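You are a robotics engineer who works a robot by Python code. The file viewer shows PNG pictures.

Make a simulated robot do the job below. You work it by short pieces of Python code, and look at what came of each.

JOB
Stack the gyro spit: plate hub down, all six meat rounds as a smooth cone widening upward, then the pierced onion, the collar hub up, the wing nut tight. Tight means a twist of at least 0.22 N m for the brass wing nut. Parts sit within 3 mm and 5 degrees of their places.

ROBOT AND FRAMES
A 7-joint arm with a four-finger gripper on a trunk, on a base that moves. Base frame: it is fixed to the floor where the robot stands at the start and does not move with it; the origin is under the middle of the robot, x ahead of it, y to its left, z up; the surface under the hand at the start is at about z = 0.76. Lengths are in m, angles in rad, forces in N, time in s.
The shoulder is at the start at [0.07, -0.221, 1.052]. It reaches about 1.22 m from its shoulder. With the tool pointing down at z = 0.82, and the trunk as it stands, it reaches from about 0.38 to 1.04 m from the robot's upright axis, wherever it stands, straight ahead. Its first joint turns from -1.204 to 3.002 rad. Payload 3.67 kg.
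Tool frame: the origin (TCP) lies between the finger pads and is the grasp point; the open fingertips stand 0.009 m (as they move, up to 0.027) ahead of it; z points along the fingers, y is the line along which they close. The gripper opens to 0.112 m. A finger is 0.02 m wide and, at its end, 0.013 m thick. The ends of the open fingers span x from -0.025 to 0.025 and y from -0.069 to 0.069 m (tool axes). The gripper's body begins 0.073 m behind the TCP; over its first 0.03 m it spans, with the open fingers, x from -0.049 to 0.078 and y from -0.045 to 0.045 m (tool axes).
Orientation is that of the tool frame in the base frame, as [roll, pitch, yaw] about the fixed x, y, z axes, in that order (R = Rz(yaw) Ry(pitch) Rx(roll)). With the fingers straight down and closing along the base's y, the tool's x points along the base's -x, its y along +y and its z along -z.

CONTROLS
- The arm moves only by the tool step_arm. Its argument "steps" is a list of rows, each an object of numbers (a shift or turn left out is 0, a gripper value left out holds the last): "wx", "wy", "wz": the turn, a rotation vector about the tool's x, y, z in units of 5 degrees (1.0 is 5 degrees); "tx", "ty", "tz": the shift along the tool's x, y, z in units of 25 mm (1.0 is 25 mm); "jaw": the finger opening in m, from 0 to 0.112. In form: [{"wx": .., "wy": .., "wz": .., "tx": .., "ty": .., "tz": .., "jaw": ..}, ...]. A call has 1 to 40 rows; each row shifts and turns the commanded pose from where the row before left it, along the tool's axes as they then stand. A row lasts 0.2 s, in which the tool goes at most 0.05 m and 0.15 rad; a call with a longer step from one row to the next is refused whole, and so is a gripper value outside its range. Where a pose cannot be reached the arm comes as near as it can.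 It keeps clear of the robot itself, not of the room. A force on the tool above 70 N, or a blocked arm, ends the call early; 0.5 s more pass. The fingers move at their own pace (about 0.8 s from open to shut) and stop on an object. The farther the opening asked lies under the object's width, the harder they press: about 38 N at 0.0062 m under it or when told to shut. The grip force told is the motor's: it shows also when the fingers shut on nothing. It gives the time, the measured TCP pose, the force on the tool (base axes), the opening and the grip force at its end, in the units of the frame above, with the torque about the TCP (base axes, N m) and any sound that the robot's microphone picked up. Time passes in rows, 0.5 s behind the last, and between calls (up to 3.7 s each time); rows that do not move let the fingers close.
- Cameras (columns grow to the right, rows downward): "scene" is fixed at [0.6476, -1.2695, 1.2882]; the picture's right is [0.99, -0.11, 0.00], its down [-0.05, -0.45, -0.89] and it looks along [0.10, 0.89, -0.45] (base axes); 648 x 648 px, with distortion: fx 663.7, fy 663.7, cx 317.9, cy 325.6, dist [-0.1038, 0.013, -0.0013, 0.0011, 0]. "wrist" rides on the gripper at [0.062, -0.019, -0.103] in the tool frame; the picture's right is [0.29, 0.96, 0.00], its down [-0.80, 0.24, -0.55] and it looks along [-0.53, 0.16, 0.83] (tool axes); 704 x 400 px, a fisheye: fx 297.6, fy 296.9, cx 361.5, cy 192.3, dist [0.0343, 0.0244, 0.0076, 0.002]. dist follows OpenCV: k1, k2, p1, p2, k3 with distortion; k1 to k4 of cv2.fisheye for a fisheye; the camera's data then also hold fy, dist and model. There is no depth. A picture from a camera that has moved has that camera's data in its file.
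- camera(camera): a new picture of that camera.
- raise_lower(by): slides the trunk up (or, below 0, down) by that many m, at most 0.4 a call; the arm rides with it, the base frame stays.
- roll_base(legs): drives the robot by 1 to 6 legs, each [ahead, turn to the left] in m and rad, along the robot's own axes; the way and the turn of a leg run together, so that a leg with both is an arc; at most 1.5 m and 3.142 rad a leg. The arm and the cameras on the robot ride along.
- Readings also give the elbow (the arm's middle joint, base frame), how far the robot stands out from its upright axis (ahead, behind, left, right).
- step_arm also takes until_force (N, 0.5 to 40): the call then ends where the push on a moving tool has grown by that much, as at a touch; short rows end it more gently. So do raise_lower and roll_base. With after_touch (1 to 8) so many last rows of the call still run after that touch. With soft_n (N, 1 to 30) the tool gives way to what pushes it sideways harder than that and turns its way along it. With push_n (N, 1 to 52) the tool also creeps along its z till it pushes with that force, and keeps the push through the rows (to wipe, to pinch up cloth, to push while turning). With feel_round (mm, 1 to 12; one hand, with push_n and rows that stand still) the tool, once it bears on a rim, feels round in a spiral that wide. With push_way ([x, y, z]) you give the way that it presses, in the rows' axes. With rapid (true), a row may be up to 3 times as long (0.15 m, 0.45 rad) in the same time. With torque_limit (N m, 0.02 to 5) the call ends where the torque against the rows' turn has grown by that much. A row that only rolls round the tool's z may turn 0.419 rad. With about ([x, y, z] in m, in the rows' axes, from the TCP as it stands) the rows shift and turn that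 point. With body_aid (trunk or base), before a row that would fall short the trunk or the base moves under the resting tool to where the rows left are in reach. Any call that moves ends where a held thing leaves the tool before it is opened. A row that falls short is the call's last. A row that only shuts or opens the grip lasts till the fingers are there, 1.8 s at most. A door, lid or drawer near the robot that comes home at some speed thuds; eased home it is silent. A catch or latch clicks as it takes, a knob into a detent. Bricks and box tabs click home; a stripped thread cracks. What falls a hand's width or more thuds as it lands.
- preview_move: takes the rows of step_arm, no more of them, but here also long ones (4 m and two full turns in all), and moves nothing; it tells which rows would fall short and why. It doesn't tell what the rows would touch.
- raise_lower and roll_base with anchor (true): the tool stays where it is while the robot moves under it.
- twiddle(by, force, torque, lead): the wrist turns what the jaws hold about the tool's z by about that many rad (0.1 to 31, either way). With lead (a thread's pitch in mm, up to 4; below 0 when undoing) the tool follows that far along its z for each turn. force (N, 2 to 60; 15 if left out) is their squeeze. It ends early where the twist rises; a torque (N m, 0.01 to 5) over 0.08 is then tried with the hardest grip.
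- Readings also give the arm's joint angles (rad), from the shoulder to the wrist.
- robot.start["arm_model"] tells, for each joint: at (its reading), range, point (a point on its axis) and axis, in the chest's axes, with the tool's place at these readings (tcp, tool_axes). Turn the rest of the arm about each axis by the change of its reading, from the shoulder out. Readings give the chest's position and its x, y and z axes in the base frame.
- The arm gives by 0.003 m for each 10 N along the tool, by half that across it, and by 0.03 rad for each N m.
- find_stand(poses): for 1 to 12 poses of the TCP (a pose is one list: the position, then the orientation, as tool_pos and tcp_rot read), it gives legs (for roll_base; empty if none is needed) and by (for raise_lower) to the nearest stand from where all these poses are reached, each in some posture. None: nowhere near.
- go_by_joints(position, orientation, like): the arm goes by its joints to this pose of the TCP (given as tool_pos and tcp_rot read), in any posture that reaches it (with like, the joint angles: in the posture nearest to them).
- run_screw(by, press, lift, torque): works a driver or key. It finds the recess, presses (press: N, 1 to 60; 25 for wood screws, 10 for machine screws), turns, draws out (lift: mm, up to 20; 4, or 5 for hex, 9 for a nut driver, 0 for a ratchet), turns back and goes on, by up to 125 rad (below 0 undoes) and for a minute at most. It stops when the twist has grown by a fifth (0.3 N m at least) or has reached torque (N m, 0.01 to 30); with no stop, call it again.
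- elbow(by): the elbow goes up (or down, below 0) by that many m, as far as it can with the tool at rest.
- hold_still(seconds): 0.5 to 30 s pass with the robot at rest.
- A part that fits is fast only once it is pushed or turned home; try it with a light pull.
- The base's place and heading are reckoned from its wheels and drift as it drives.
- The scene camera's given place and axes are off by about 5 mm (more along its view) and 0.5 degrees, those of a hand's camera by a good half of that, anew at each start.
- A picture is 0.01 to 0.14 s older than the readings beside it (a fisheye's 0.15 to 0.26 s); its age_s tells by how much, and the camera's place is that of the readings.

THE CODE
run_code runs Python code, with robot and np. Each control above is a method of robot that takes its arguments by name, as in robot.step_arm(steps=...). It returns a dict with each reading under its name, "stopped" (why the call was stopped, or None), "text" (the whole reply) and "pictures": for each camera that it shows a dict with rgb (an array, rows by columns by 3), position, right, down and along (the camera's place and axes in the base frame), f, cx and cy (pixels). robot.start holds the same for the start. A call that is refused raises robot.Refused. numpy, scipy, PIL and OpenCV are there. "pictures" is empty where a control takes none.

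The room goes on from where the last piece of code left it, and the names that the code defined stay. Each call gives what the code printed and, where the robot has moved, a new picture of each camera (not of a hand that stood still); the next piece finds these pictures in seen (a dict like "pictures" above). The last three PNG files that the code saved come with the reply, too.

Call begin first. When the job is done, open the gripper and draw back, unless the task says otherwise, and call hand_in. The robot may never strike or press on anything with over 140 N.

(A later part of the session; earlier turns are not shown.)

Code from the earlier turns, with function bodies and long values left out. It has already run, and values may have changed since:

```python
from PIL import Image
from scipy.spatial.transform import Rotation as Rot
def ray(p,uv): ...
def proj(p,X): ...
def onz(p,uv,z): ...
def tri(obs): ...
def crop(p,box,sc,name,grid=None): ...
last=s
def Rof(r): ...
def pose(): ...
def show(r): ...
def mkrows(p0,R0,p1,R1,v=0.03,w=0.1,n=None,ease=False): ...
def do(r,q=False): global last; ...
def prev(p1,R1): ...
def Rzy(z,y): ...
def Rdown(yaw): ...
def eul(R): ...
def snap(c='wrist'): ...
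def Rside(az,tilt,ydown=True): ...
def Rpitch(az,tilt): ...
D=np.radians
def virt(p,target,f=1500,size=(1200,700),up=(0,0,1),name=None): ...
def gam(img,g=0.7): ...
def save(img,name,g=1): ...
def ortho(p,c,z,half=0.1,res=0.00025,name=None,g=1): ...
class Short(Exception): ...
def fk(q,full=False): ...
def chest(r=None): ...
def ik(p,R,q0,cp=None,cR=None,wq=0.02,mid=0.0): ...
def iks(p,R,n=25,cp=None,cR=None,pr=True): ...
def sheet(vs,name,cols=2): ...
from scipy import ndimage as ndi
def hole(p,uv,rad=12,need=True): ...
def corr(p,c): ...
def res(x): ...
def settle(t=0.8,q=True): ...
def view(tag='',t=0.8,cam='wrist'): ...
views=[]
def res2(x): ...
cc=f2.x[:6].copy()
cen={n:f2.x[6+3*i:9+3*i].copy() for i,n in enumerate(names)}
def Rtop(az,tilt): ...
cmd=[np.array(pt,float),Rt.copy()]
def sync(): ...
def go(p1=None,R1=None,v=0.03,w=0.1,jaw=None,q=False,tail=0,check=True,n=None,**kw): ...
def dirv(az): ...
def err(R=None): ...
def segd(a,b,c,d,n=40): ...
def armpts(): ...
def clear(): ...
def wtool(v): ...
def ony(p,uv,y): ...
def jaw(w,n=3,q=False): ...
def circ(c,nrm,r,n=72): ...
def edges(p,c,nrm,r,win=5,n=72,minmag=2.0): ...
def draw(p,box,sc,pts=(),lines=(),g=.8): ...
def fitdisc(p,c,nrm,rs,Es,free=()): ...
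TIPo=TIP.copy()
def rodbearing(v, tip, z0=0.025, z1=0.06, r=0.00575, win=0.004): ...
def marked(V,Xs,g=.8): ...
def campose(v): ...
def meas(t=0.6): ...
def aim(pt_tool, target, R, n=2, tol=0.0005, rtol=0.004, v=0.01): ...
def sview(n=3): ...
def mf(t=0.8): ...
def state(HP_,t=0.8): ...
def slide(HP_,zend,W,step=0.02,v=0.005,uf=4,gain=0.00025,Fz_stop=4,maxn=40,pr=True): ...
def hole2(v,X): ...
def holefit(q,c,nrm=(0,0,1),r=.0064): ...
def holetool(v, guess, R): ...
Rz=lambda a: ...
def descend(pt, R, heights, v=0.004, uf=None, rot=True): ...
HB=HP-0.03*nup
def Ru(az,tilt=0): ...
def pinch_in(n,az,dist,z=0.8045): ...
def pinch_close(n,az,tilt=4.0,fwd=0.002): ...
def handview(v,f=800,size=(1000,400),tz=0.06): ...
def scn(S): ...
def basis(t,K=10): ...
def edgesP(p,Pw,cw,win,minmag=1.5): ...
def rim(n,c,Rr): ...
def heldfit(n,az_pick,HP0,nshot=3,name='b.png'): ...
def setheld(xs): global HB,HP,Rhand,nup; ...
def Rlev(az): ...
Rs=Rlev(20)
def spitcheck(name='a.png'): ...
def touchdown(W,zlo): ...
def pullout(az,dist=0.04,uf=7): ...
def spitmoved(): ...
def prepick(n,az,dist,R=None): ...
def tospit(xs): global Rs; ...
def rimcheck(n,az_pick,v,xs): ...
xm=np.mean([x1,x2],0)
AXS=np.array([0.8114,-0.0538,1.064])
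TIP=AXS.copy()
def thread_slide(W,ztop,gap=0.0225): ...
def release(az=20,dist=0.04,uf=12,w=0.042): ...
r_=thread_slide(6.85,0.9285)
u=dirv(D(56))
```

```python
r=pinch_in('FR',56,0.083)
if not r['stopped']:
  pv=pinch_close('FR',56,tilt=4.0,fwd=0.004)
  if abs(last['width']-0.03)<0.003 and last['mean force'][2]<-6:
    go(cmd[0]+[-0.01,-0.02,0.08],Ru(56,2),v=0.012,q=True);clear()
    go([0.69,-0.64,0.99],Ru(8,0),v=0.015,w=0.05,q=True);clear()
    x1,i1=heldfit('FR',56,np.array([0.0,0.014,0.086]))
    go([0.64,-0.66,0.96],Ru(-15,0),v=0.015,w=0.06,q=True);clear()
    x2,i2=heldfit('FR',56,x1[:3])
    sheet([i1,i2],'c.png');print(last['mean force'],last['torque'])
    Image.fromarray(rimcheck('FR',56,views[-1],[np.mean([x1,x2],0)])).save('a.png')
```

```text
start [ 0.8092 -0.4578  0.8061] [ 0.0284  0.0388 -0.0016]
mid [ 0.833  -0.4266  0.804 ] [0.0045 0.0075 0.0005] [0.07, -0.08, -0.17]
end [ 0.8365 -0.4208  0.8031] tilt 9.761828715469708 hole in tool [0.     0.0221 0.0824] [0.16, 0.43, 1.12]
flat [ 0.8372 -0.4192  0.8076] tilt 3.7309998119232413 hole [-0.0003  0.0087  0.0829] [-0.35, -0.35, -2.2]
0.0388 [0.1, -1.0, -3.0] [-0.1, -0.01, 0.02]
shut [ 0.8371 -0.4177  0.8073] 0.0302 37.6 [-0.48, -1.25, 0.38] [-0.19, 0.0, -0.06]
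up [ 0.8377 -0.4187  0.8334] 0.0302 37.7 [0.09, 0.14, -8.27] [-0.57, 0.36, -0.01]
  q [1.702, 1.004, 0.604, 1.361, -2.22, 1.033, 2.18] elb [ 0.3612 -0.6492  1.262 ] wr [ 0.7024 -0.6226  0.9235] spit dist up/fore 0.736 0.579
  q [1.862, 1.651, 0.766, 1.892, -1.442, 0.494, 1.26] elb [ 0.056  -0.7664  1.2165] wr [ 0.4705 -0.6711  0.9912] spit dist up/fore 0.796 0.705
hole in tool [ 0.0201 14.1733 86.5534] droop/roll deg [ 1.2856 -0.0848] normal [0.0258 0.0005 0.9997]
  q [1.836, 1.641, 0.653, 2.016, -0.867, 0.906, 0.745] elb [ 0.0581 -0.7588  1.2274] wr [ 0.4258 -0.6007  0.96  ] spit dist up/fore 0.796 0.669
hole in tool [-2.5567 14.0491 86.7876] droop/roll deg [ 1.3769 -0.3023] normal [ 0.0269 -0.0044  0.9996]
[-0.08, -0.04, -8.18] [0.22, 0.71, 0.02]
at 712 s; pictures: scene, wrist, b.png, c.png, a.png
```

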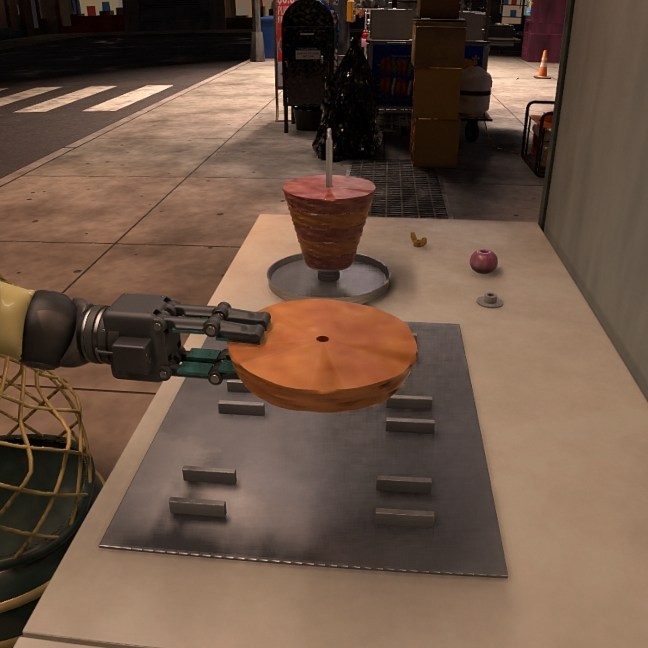

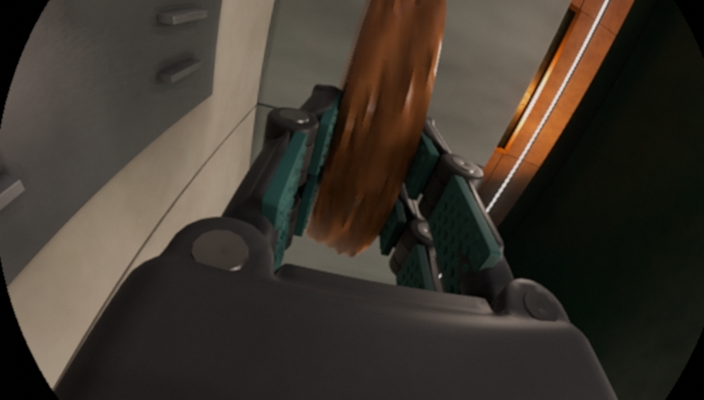

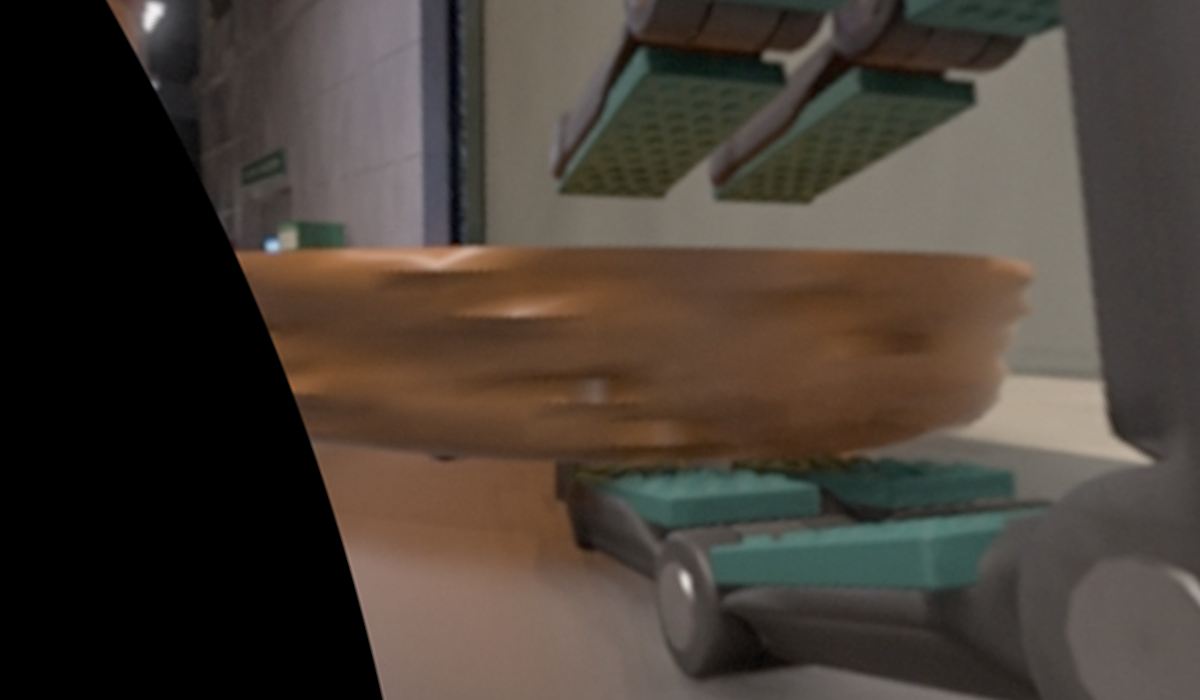

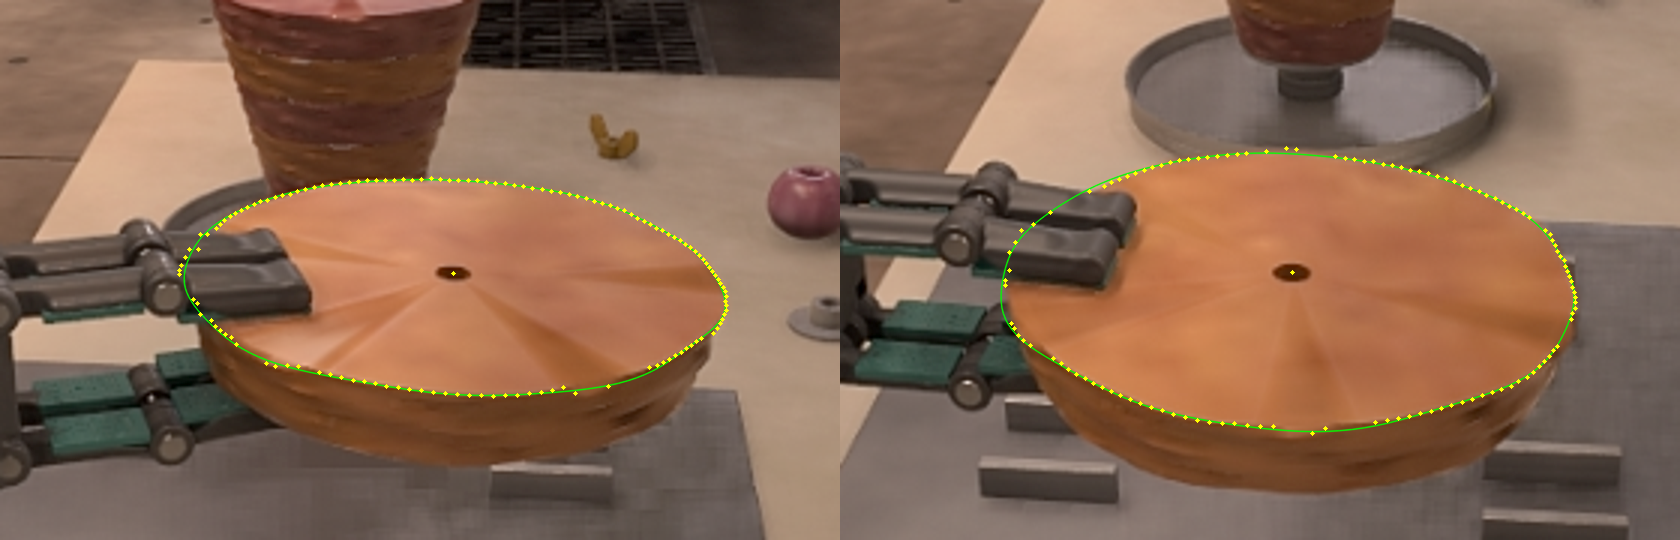

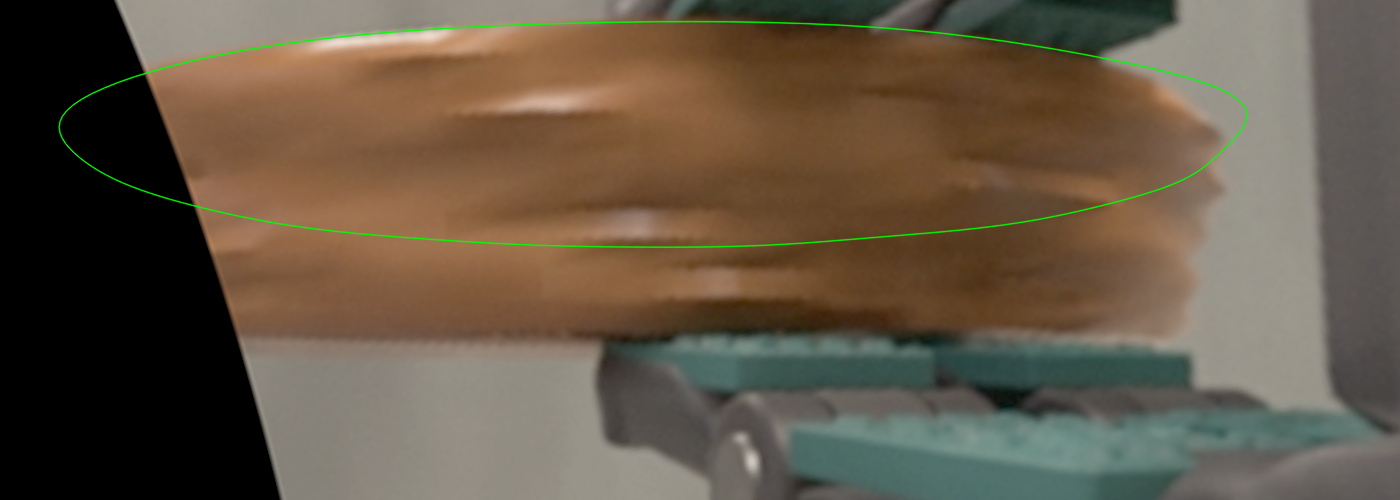

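```python
go([0.67,-0.58,0.97],Ru(-3,0),v=0.015,w=0.06,q=True)
x3,i3=heldfit('FR',56,x1[:3])
xm=np.mean([x1,x2,x3],0);xm[0]=(3*xm[0]-0.0003)/4;print(xm)
tospit([xm])
```

```text
hole in tool [ 0.2347 14.3614 86.8062] droop/roll deg [ 1.0504 -0.0622] normal [ 0.018  -0.0022  0.9998]
[-0.0007  0.0142  0.0867  0.0216 -0.0026]
  q [2.014, 1.239, 0.745, 2.316, -0.456, 1.021, 0.478] elb [ 0.2486 -0.7045  1.3154] wr [ 0.4981 -0.3387  1.1267] spit dist up/fore 0.786 0.428
  at [-1.5  0.7 37.8] rot [ 2.4 -7.4 -5.5] F [0.04, 0.11, -8.42]
  at [-0.6  0.5 28.2] rot [-4.2  2.2  3. ] F [-0.07, -0.11, -8.24]
  at [ 0.1  1.  15.5] rot [-4.6  2.5  2.6] F [-0.13, -0.23, -8.15]
  at [ 1.  -1.1  5.9] rot [ 3.6 -2.3  3.5] F [0.04, 0.21, -8.27]
at 728 s; pictures: scene, wrist, a.png
```

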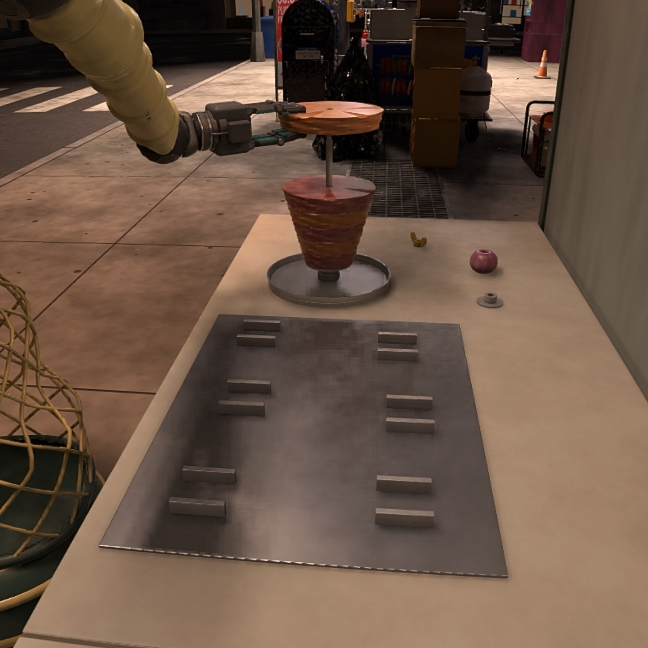

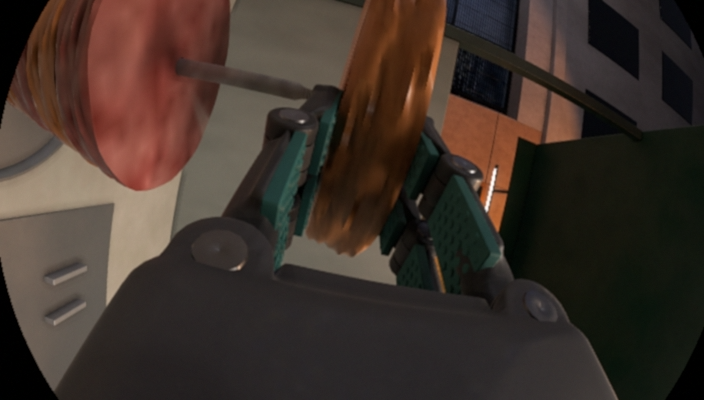

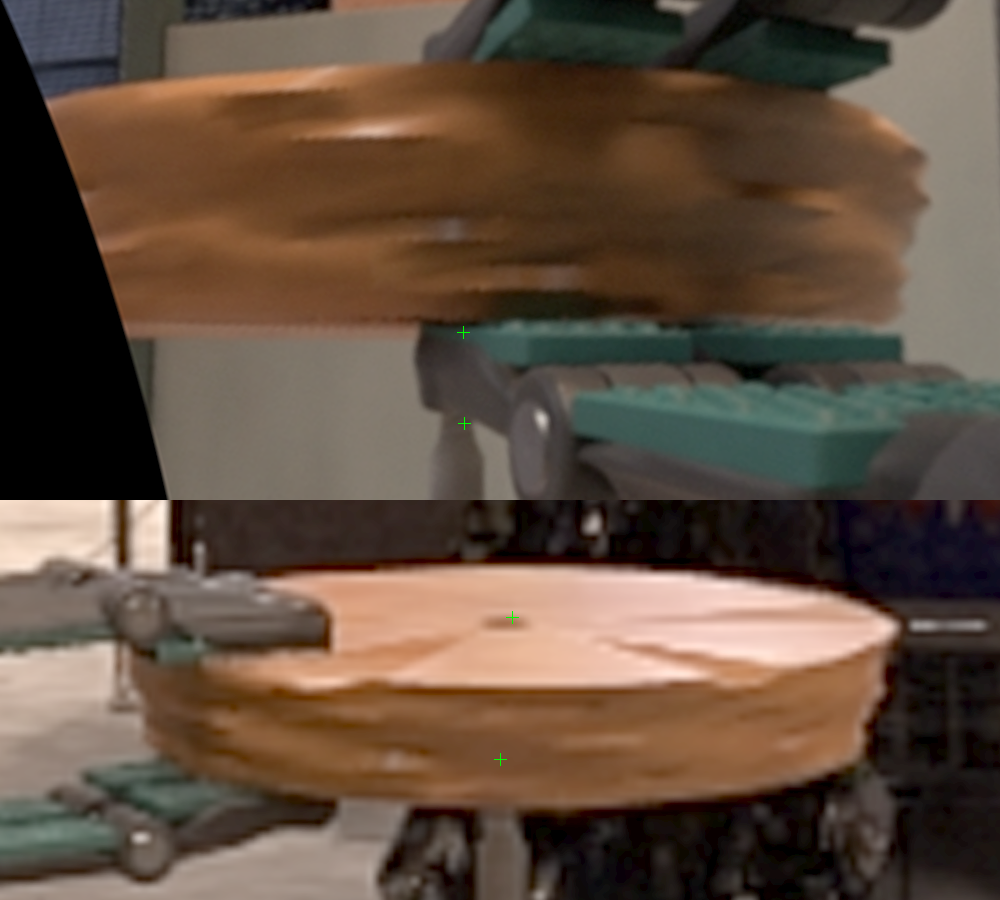

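```python
r_=thread_slide(8.25,0.9585);print(r_)
if r_=='there': release(dist=0.046,uf=14)
```

```text
at [ 1.  -1.1  6. ] rot [ 3.6 -2.2  3.5] F [0.27, 0.01, -8.21]
  at [ 0.3 -0.9  0.9] rot [ 3.2 -0.3  3.4] F [-0.14, -0.17, -8.19]
  at [-0.3  0.6 -3.2] rot [ 2.9 -0.9  3.2] F [-0.12, -0.12, -8.68]
  at [  0.1  -0.6 -14. ] rot [ 2.8 -0.8  3.5] F [0.16, -0.05, -8.06]
   [   1.     0.7 1042.8] F [ 0.23 -0.45 -8.49] T [-0.25, 0.69, 0.01] elb 1.3166 
   [   0.5   -0.6 1037.3] F [-1.17  0.45 -8.13] T [-0.2, 0.66, 0.08] elb 1.3124 
   [   0.1    0.8 1033.6] F [-1.66  0.64 -8.93] T [-0.25, 0.73, 0.1] elb 1.3094 STOP
   [   1.2    0.6 1025.1] F [-0.18 -1.17 -8.34] T [-0.26, 0.7, -0.11] elb 1.3019 
   [   0.7    0.3 1021.1] F [ 0.12 -0.2  -8.63] T [-0.25, 0.68, -0.03] elb 1.3023 
   [   0.8    0.8 1000.4] F [-1.69 -1.66 -7.76] T [-0.21, 0.63, -0.09] elb 1.2896 
   [ -0.8  -0.1 981.2] F [ 0.69 -1.53 -7.74] T [-0.22, 0.57, -0.15] elb 1.2779 
there
loose 0.0424 [ 0.59  0.88 -4.44] [-0.15, 0.5, -0.1]
  out 2.5 z 0.9958 [5.2, 3.3, -5.5] [-0.04, 0.18, -0.07] []
  out 3.7 z 0.9946 [9.5, 5.0, -5.8] [0.02, 0.07, -0.08] []
  out 11.6 z 0.9955 [1.8, 0.5, -3.2] [-0.01, 0.04, 0.02] []
  out 14.9 z 0.9926 [2.7, 1.8, -5.4] [-0.06, 0.08, -0.03] []
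  out 20.6 z 0.994 [1.8, 2.2, -6.6] [-0.08, 0.09, 0.0] []
  out 24.1 z 0.9944 [1.5, 0.5, -4.0] [0.01, 0.07, -0.02] []
  out 26.7 z 0.9933 [1.8, 1.5, -3.6] [0.04, 0.05, 0.02] []
  out 32.8 z 0.995 [-0.8, -0.8, 0.8] [0.01, 0.03, 0.03] []
  out 35.0 z 0.9948 [0.4, 0.1, -0.3] [0.0, 0.01, 0.01] []
  out 38.6 z 0.9946 [-0.2, -1.1, 0.2] [-0.02, 0.01, 0.02] []
  out 42.0 z 0.9928 [0.1, 0.7, -0.3] [0.01, -0.01, 0.01] []
  out 44.9 z 0.9945 [-0.2, -0.5, -0.1] [-0.02, 0.03, 0.02] []
  out 50.5 z 0.9929 [0.2, -0.7, -0.3] [-0.02, -0.02, 0.01] []
at 763 s; pictures: scene, wrist, a.png
```

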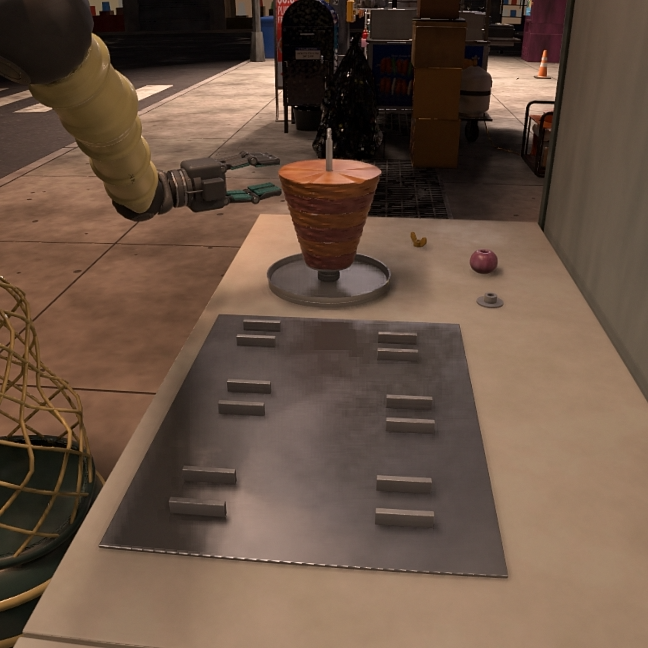

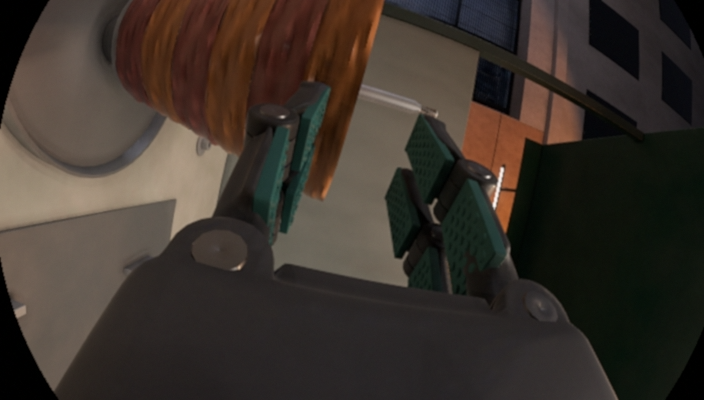

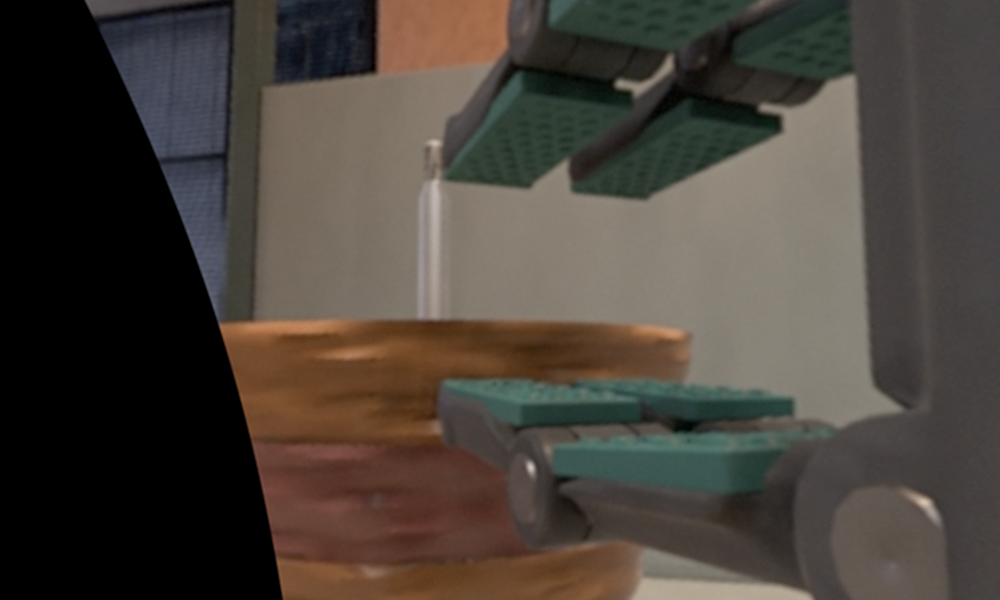

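```python
go(cmd[0]-0.02*dirv(D(20))+[0,-0.03,0.05],v=0.015,q=True)
S=spitmoved();crop(S,(260,115,400,310),5,'a.png')
go([0.68,-0.32,1.12],Ru(5,20),q=True);clear()
Rt=Rdown(0);pt=[0.72,-0.35,1.12]
qq,e,pts=ik(pt,Rt,[2.4,0.6,0.4,1.8,-0.6,-1.0,0.6],mid=0.1);print(qq,e,pts[3])
prev(pt,Rt)
for nm,p in [('onion',[1.145,-0.027,0.79]),('collar',[1.108,-0.18,0.79]),('nut',[1.048,0.132,0.79]),('spit',[0.818,-0.054,1.1])]:
    q_,e,pts=ik(p,Rdown(D(10)),qq,np.array([0.19,0,1.25]),np.eye(3),mid=0.1);print(nm,np.round(q_,2),round(e,4),pts[3],round(segd(pts[3],pts[5],np.r_[TIP[:2],.8],TIP),3))
```

```text
spit px shift -0.0
  q [2.34, 1.225, 0.518, 2.396, 0.087, 0.895, 0.223] elb [ 0.2244 -0.7041  1.3762] wr [ 0.4755 -0.3365  1.1931] spit dist up/fore 0.792 0.458
[ 2.4831  0.6908  0.392   1.8165 -0.9499 -1.0358  0.538 ] 1.1470350649793627e-10 [ 0.3409 -0.5416  1.5679]
every row is in reach
onion [ 1.62  0.07  0.73  0.87 -0.91 -1.    0.41] 0.0 [ 0.781  -0.2325  1.2501] 0.176
collar [ 1.73  0.29  0.62  1.14 -0.92 -0.88  0.35] 0.0 [ 0.7628 -0.3479  1.302 ] 0.258
nut [ 1.66 -0.04  0.81  1.08 -1.06 -0.97  0.75] 0.0 [ 0.7785 -0.1728  1.2687] 0.126
spit [ 2.31  0.47  0.84  2.04 -1.07 -1.04  1.01] 0.0 [ 0.6293 -0.4328  1.5509] 0.258
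at 766 s; pictures: scene, wrist, a.png
```

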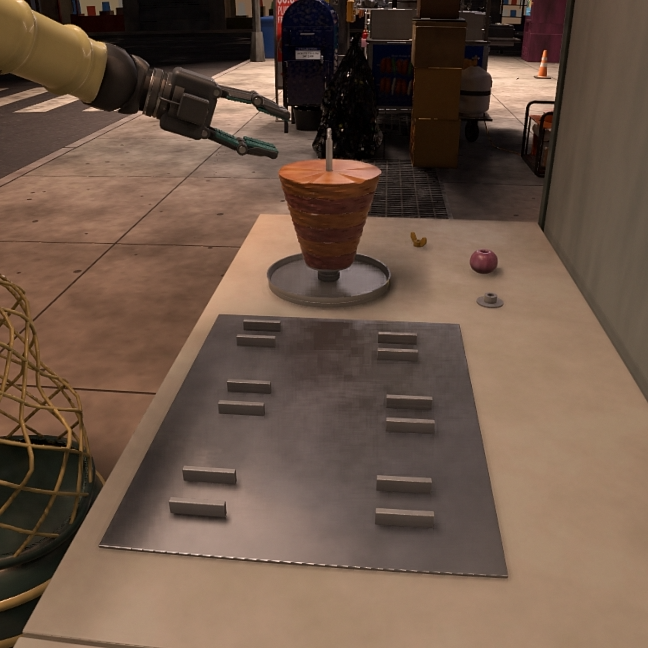

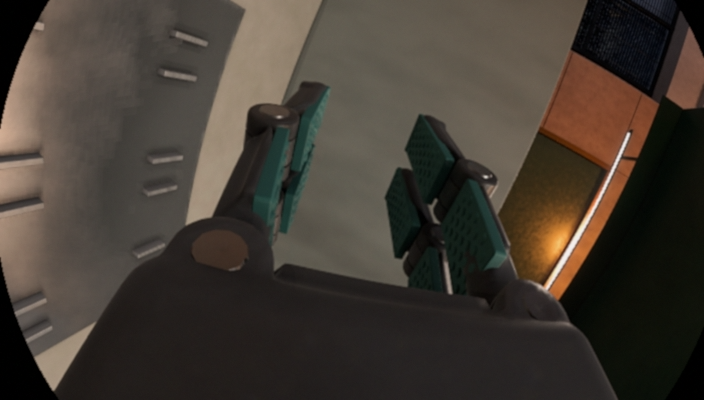

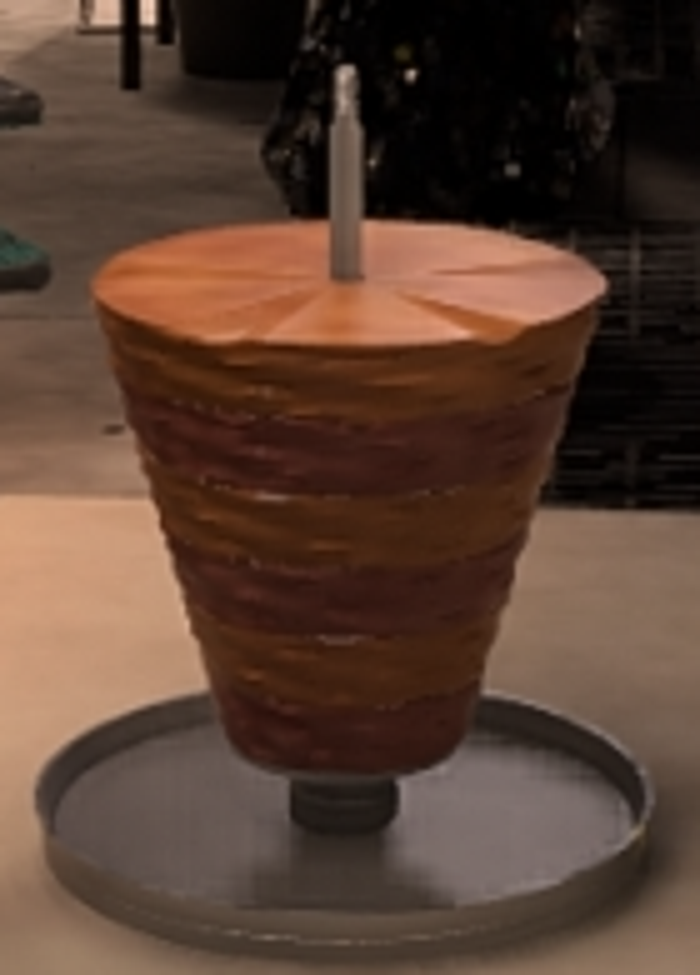

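```python
go(pt,Rt,q=True,jaw=0.085);clear()
do(robot.roll_base(legs=[[0.195,0.0]]));print(last['robot x, y, heading']);p,R,v=meas();cmd[0],cmd[1]=p,R;clear()
TIP=AXS+[0.006,0,0]
tv=[]
for yaw in (70,10,-50):
    go(TIP+[0,0,0.05]-0.015*dirv(D(yaw)),Rdown(D(yaw)),v=0.02,q=True);clear();tv.append(view())
Vt=[virt(corr(v,cc),TIP,f=2000,size=(500,600)) for v in tv]
sheet([marked(V,[TIP]) for V in Vt],'a.png',3)
```

```text
q [2.52, -0.024, -0.276, 1.81, 0.264, -0.747, -0.408] elb [ 0.3947 -0.2187  1.6666] wr [ 0.7225 -0.3499  1.3395] spit dist up/fore 0.724 0.414
t 772.7 pos [0.9194, -0.3505, 1.1174] rot [-3.141, 0.003, 3.139] F [-0.1, -0.3, 0.4] T [0.01, -0.05, -0.04] w 0.0848 g 0.1 stop None
[0.1891, 0.0007, -0.0]
  q [2.52, -0.024, -0.276, 1.812, 0.265, -0.745, -0.407] elb [ 0.5918 -0.219   1.6671] wr [ 0.9186 -0.3509  1.3392] spit dist up/fore 0.578 0.419
  q [2.667, -0.11, 0.253, 2.063, -0.031, -0.593, -0.922] elb [ 0.5285 -0.1551  1.7135] wr [ 0.8138 -0.0675  1.3359] spit dist up/fore 0.603 0.272
  q [2.7, -0.209, 0.218, 2.082, 0.166, -0.583, -0.024] elb [ 0.5091 -0.1058  1.7162] wr [ 0.8012 -0.0559  1.3369] spit dist up/fore 0.606 0.273
  q [2.691, -0.227, 0.23, 2.056, 0.18, -0.597, 1.03] elb [ 0.512  -0.096   1.7116] wr [ 0.808  -0.0415  1.336 ] spit dist up/fore 0.604 0.272
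at 785 s; pictures: scene, wrist, a.png
```

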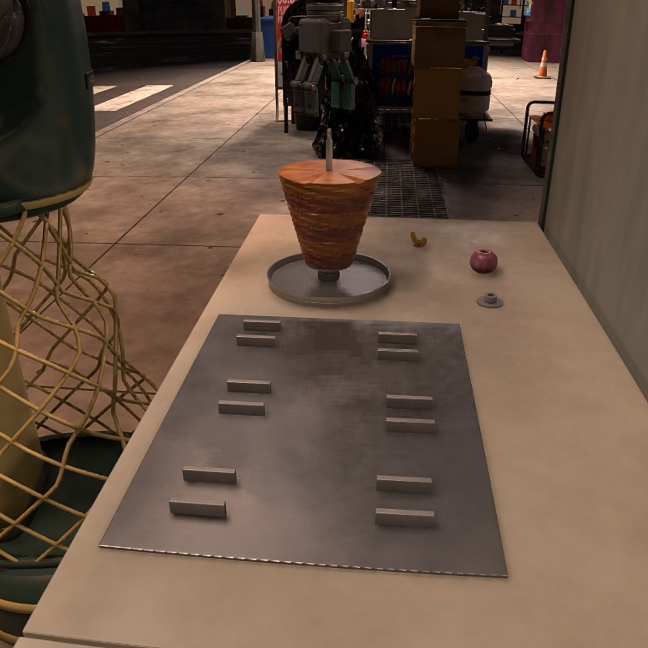

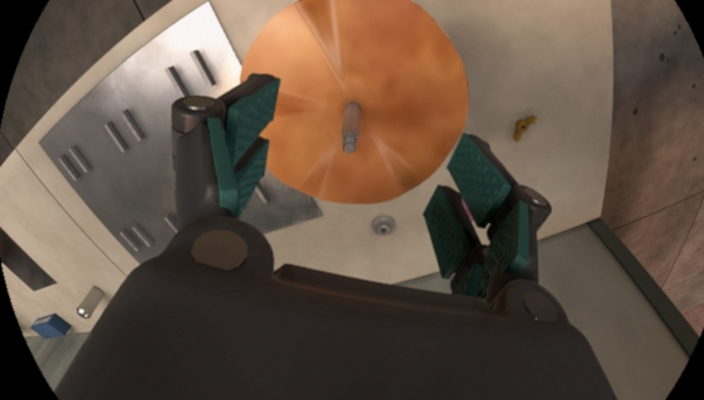

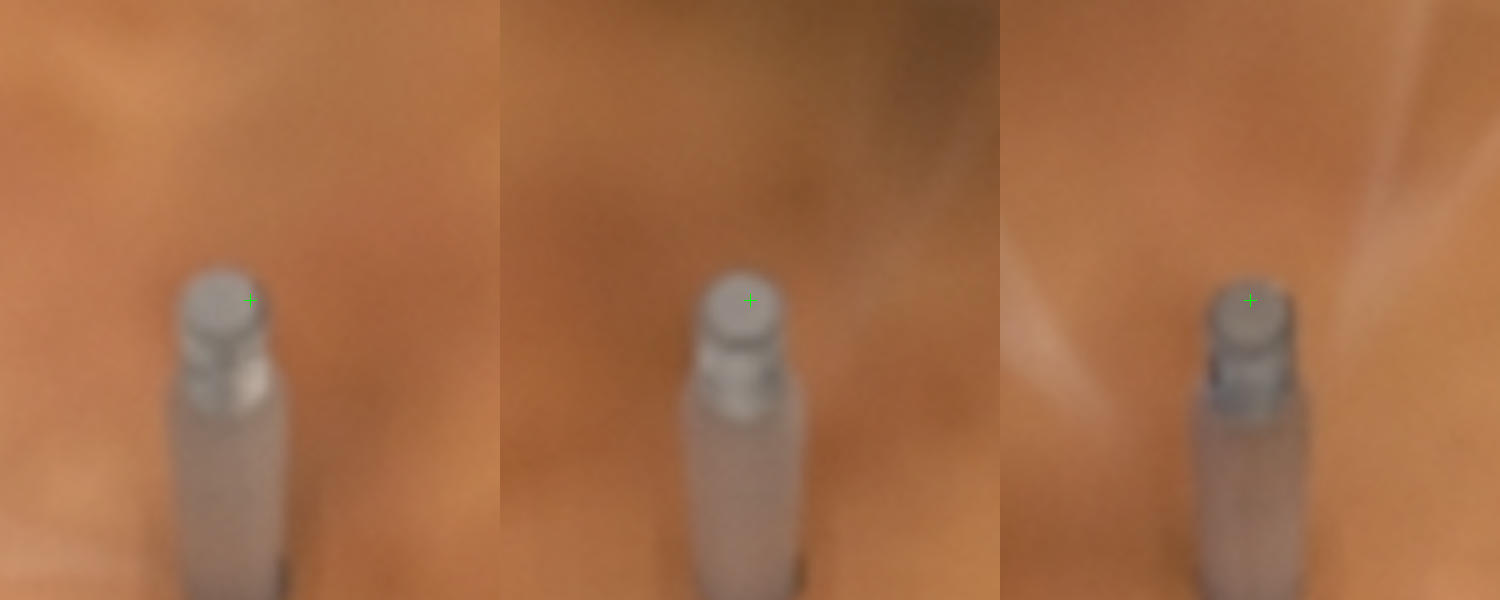

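```python
X,e=tri([(Vt[0],(222,302)),(Vt[1],(242,306)),(Vt[2],(250,314))]);print(X,e)
for V,uv in zip(Vt,[(222,302),(242,306),(250,314)]): print(onz(V,uv,1.064))
TIP=X.copy();AXS=X.copy();OFF=np.r_[(X-TIPo)[:2],0];print(OFF)
ON=np.array([1.1376,-0.0286,0.8038])+OFF
go([0.95,-0.06,1.13],Rdown(0),q=True);clear()
go([1.10,-0.03,1.0],Rdown(0),q=True,v=0.025);clear()
ov=[]
go(ON+[-0.01,0,0.07],Rdown(D(45)),q=True,v=0.02);clear();ov.append(view())
go(ON+[-0.01,0,0.07],Rdown(D(-25)),q=True,v=0.02);clear();ov.append(view())
Vo=[virt(corr(v,cc),ON,f=1500,size=(600,700)) for v in ov]
sheet([marked(V,[ON]) for V in Vo],'a.png',2)
```

```text
[ 0.8159 -0.0534  1.0643] [array([ 9.8, -5.9]), array([-3.5,  5.5]), array([7. , 0.1])]
[ 0.815  -0.0537  1.064 ]
[ 0.8166 -0.0534  1.064 ]
[ 0.8164 -0.053   1.064 ]
[0.0055 0.0018 0.    ]
  q [2.485, -0.03, 0.286, 1.714, -0.209, -0.796, 0.393] elb [ 0.6048 -0.1948  1.6629] wr [ 0.948  -0.0611  1.353 ] spit dist up/fore 0.576 0.318
  q [2.087, -0.101, 0.258, 1.208, -0.223, -0.897, 0.356] elb [ 0.7272 -0.1594  1.4965] wr [ 1.1027 -0.029   1.225 ] spit dist up/fore 0.444 0.299
  q [1.829, -0.047, 0.387, 1.005, -0.473, -0.895, -0.332] elb [ 0.7716 -0.1834  1.3682] wr [ 1.1348 -0.0252  1.0947] spit dist up/fore 0.334 0.222
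  q [1.866, -0.166, 0.154, 1.011, -0.129, -0.853, 0.724] elb [ 0.7617 -0.13    1.3828] wr [ 1.1336 -0.0249  1.0958] spit dist up/fore 0.332 0.22
at 796 s; pictures: scene, wrist, a.png
```

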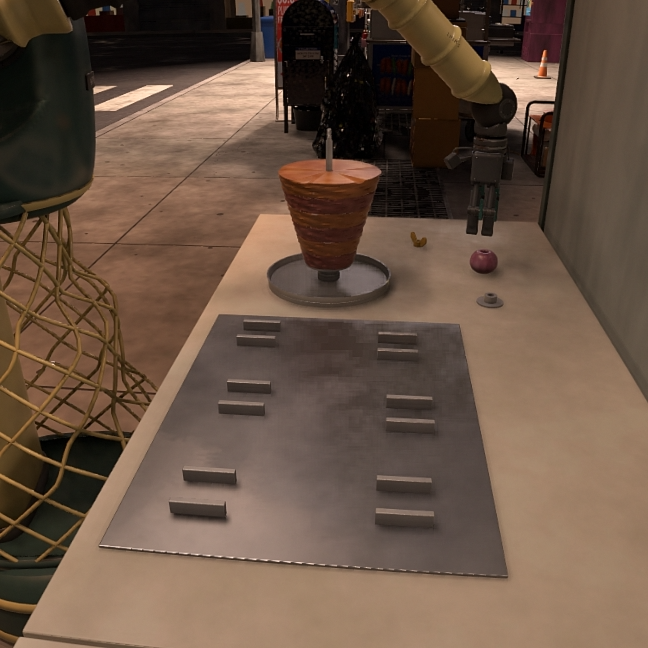

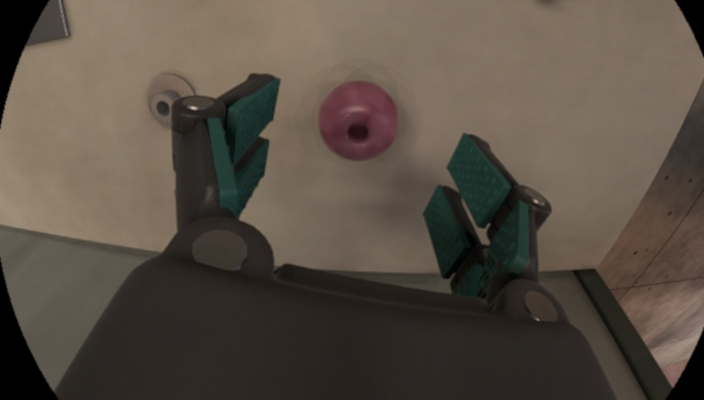

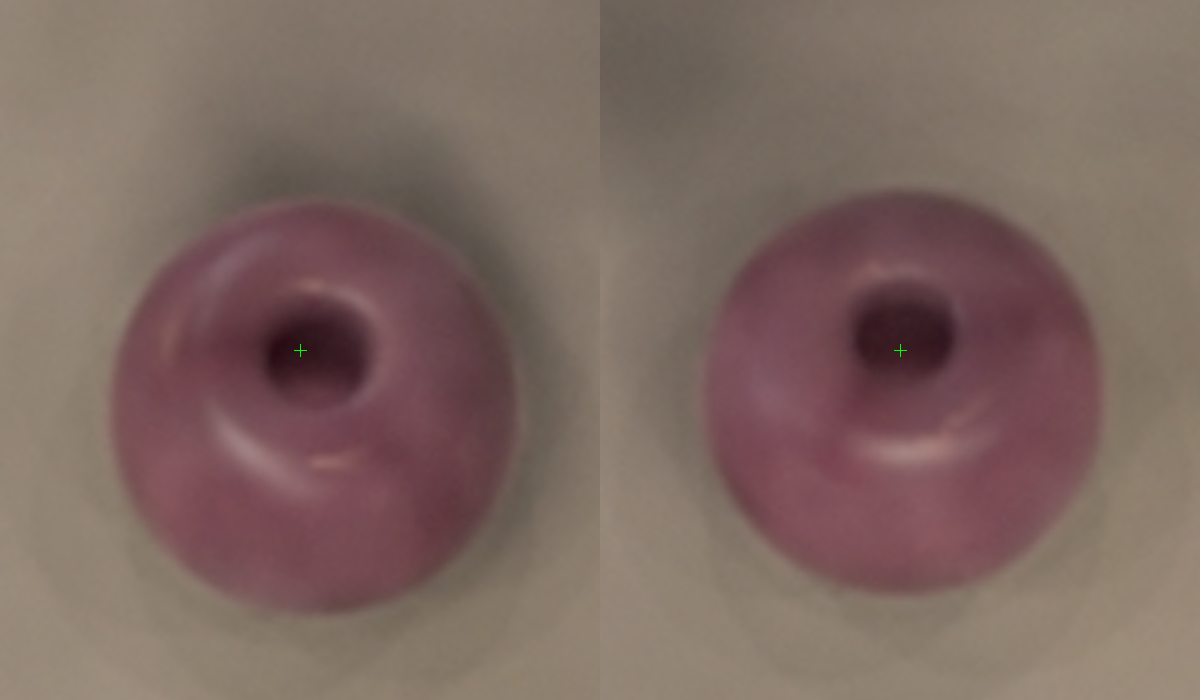

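```python
C,e=tri([(Vo[0],(314,407)),(Vo[1],(303,392))]);H,e2=tri([(Vo[0],(317,356)),(Vo[1],(304,333))]);print(C,e,H,e2)
for V,a,b in zip(Vo,[(314,407),(303,392)],[(317,356),(304,333)]): print(onz(V,a,.7825),onz(V,b,.803))
OC=np.r_[(onz(Vo[0],(314,407),.7825)[:2]+onz(Vo[1],(303,392),.7825)[:2])/2,.7825]
R0=Rdown(0)
go([OC[0],OC[1],0.84],R0,v=0.01,q=True,jaw=0.08)
def vgo(tgt,R,zs,v=0.006,uf=None):
    for z in zs:
        p,Rm,vw=meas();e=np.r_[tgt[:2],z]-p;er=Rot.from_matrix(R@Rm.T);print('  at',p,np.round(-e[:2]*1000,1),np.round(er.as_rotvec()*1000,1),last['mean force'])
        Rc=(Rot.from_rotvec(er.as_rotvec()*0.7).as_matrix() if er.magnitude()>0.006 else np.eye(3))@cmd[1]
        r=go(cmd[0]+e*[.8,.8,1],Rc,v=v,q=True,**({'until_force':uf} if uf else {}))
        if r['stopped']: return False
    p,Rm,vw=meas();print('  end',p,np.round((p-tgt)[:2]*1000,1),np.round(Rot.from_matrix(R@Rm.T).as_rotvec()*1000,1));return True
vgo(OC,R0,[0.81,0.792],uf=3);clear()
```

```text
[ 1.145  -0.0278  0.7816] [array([ 1.5, -3.2]), array([1.9, 2.9])] [ 1.1452 -0.028   0.8026] [array([ 2.2, -4.7]), array([2.8, 4.2])]
[ 1.1444 -0.0283  0.7825] [ 1.1445 -0.0285  0.803 ]
[ 1.1451 -0.0276  0.7825] [ 1.1456 -0.0278  0.803 ]
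  at [ 1.1456 -0.0278  0.8399] [0.8 0.2] [-1.7  0.4 -0.4] [0.1, 0.03, -0.32]
  at [ 1.146  -0.0268  0.8111] [1.3 1.2] [-1.4 -0.4  0.3] [-0.07, -0.14, 0.16]
  end [ 1.145  -0.0281  0.7918] [ 0.3 -0.1] [-1.8 -0.6 -0. ]
  q [1.684, -0.131, 0.227, 0.841, -0.276, -0.864, 0.335] elb [ 0.775  -0.1466  1.2979] wr [ 1.1443 -0.0276  1.0129] spit dist up/fore 0.255 0.167
at 802 s; pictures: scene, wrist
```

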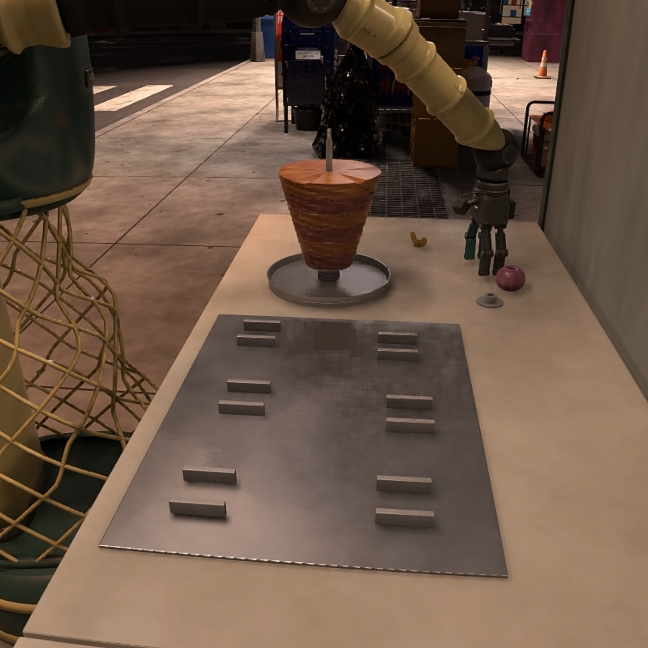

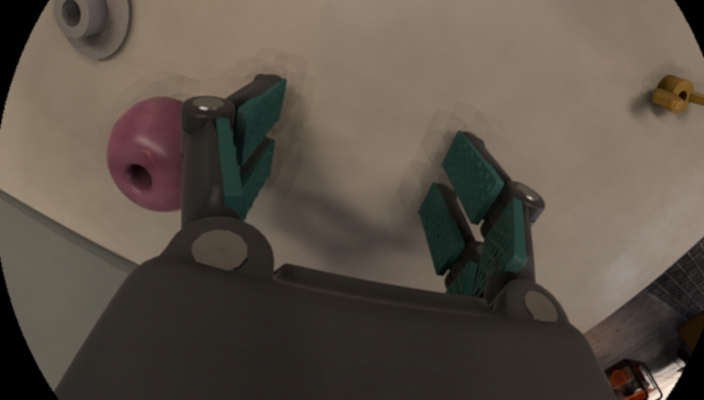

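```python
print(last['text'])
sheet([v['rgb'] for v in views[-4:]],'a.png')
S=scn(sview());crop(S,(440,200,560,320),8,'b.png')
print(onz(S,(510,277.5),.7825))
```

```text
time_s: 802.3
tool_pos: [1.1452, -0.0277, 0.7921]
tcp_rot: [3.14, 0.0, -3.141]
force: [1.2, 0.6, -0.2]
mean force: [0.19, -0.34, -0.04]
torque: [-0.02, -0.01, -0.01]
width: 0.0795
grasp_force: 0.0
joint angles: [1.684, -0.131, 0.227, 0.841, -0.276, -0.864, 0.335]
elbow: [0.7752, -0.1485, 1.2992]
trunk travel left (down, up): [-0.72, 0.12]
robot x, y, heading: [0.1889, 0.0007, -0.0]
stands out: [1.02, 0.28, 0.3, 0.3]
chest position: [0.1903, -0.0002, 1.2752]
chest axes: [[1.0, -0.0019, -0.0002], [0.0019, 1.0, 0.0002], [0.0002, -0.0002, 1.0]]
[ 1.1665 -0.1237  0.7825]
at 802 s; pictures: a.png, b.png
```

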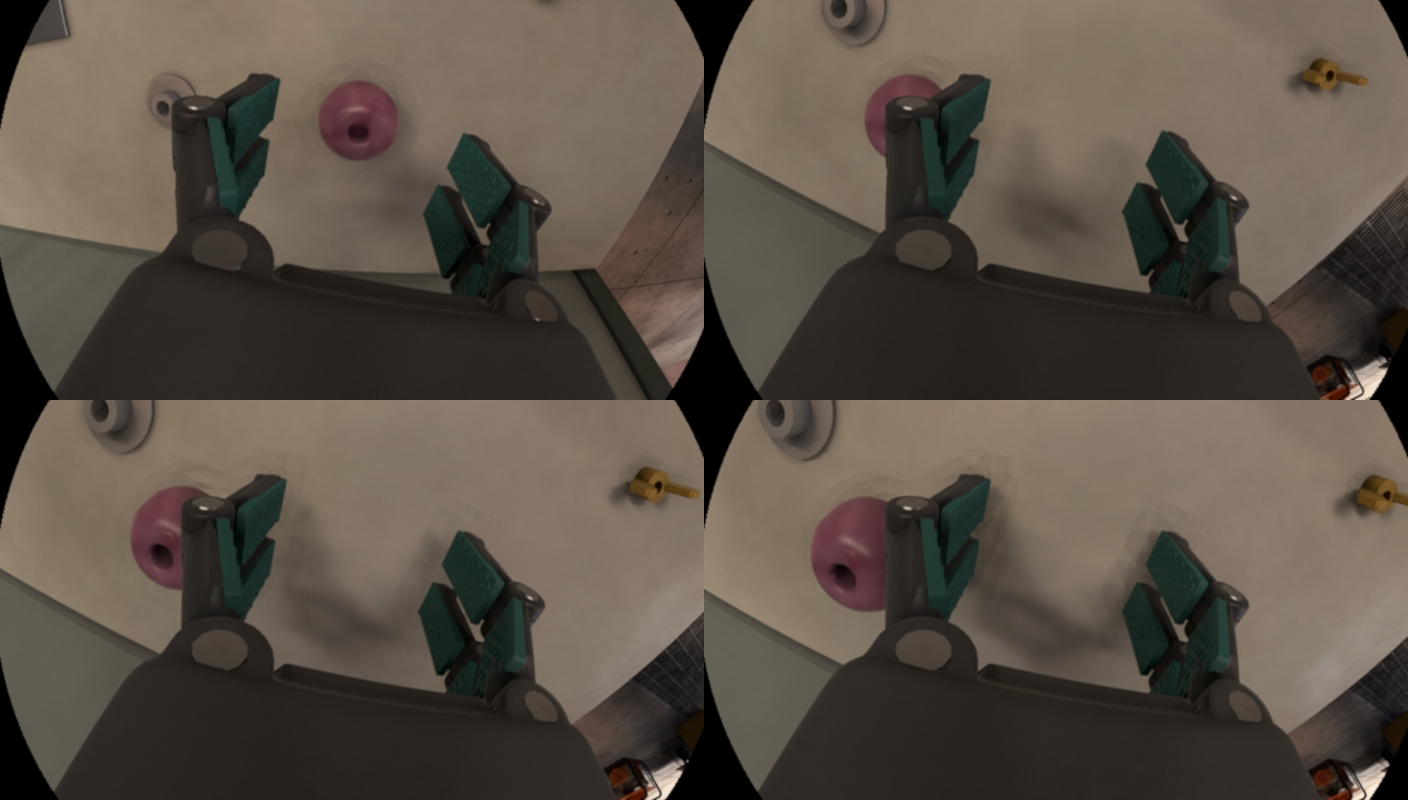

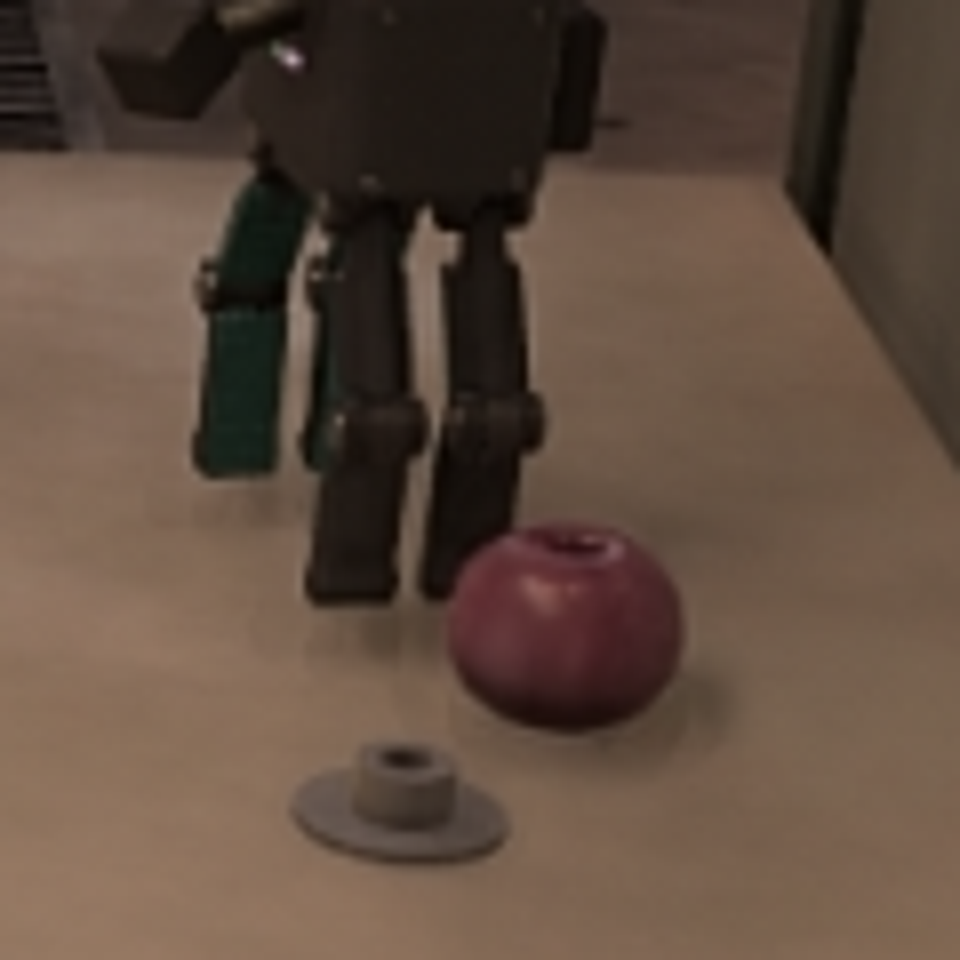

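```python
go(cmd[0]+[0,0,0.075],v=0.015,q=True)
ON=np.array([1.1665,-0.1237,0.803])
def onion_c(v,guess):
    V=virt(corr(v,cc),guess,f=1000,size=(500,500));im=V['rgb'].astype(float)
    m=ndi.binary_fill_holes(ndi.binary_opening((im[...,0]>1.33*im[...,1])&(im[...,2]>0.98*im[...,1]),iterations=2))
    lab,n=ndi.label(m);k=np.argmax(np.bincount(lab.ravel())[1:])+1;m=lab==k;cy,cx=ndi.center_of_mass(m)
    return V,(cx,cy),np.sqrt(m.sum()/np.pi)
ov=[];oc=[]
for yaw in (-20,35):
    go(ON+[-0.01,0,0.065],Rdown(D(yaw)),q=True,v=0.02);clear();v=view();V,uv,r=onion_c(v,ON-[0,0,.02]);oc.append(onz(V,uv,.782));ov.append(marked(V,[oc[-1],oc[-1]+[0,0,.021]]));print(oc[-1],r/1000*np.linalg.norm(oc[-1]-V['position']))
sheet(ov,'a.png')
```

```text
q [1.822, -0.042, 0.155, 0.958, -0.175, -0.873, 0.541] elb [ 0.7717 -0.1952  1.3692] wr [ 1.1568 -0.1257  1.089 ] spit dist up/fore 0.339 0.246
[ 1.1675 -0.1222  0.782 ] 0.027822701910083417
  q [1.803, 0.038, 0.328, 0.962, -0.419, -0.897, -0.305] elb [ 0.7735 -0.2309  1.3612] wr [ 1.1555 -0.1232  1.0889] spit dist up/fore 0.348 0.252
[ 1.1677 -0.1222  0.782 ] 0.027805722290993574
at 809 s; pictures: scene, wrist, a.png
```

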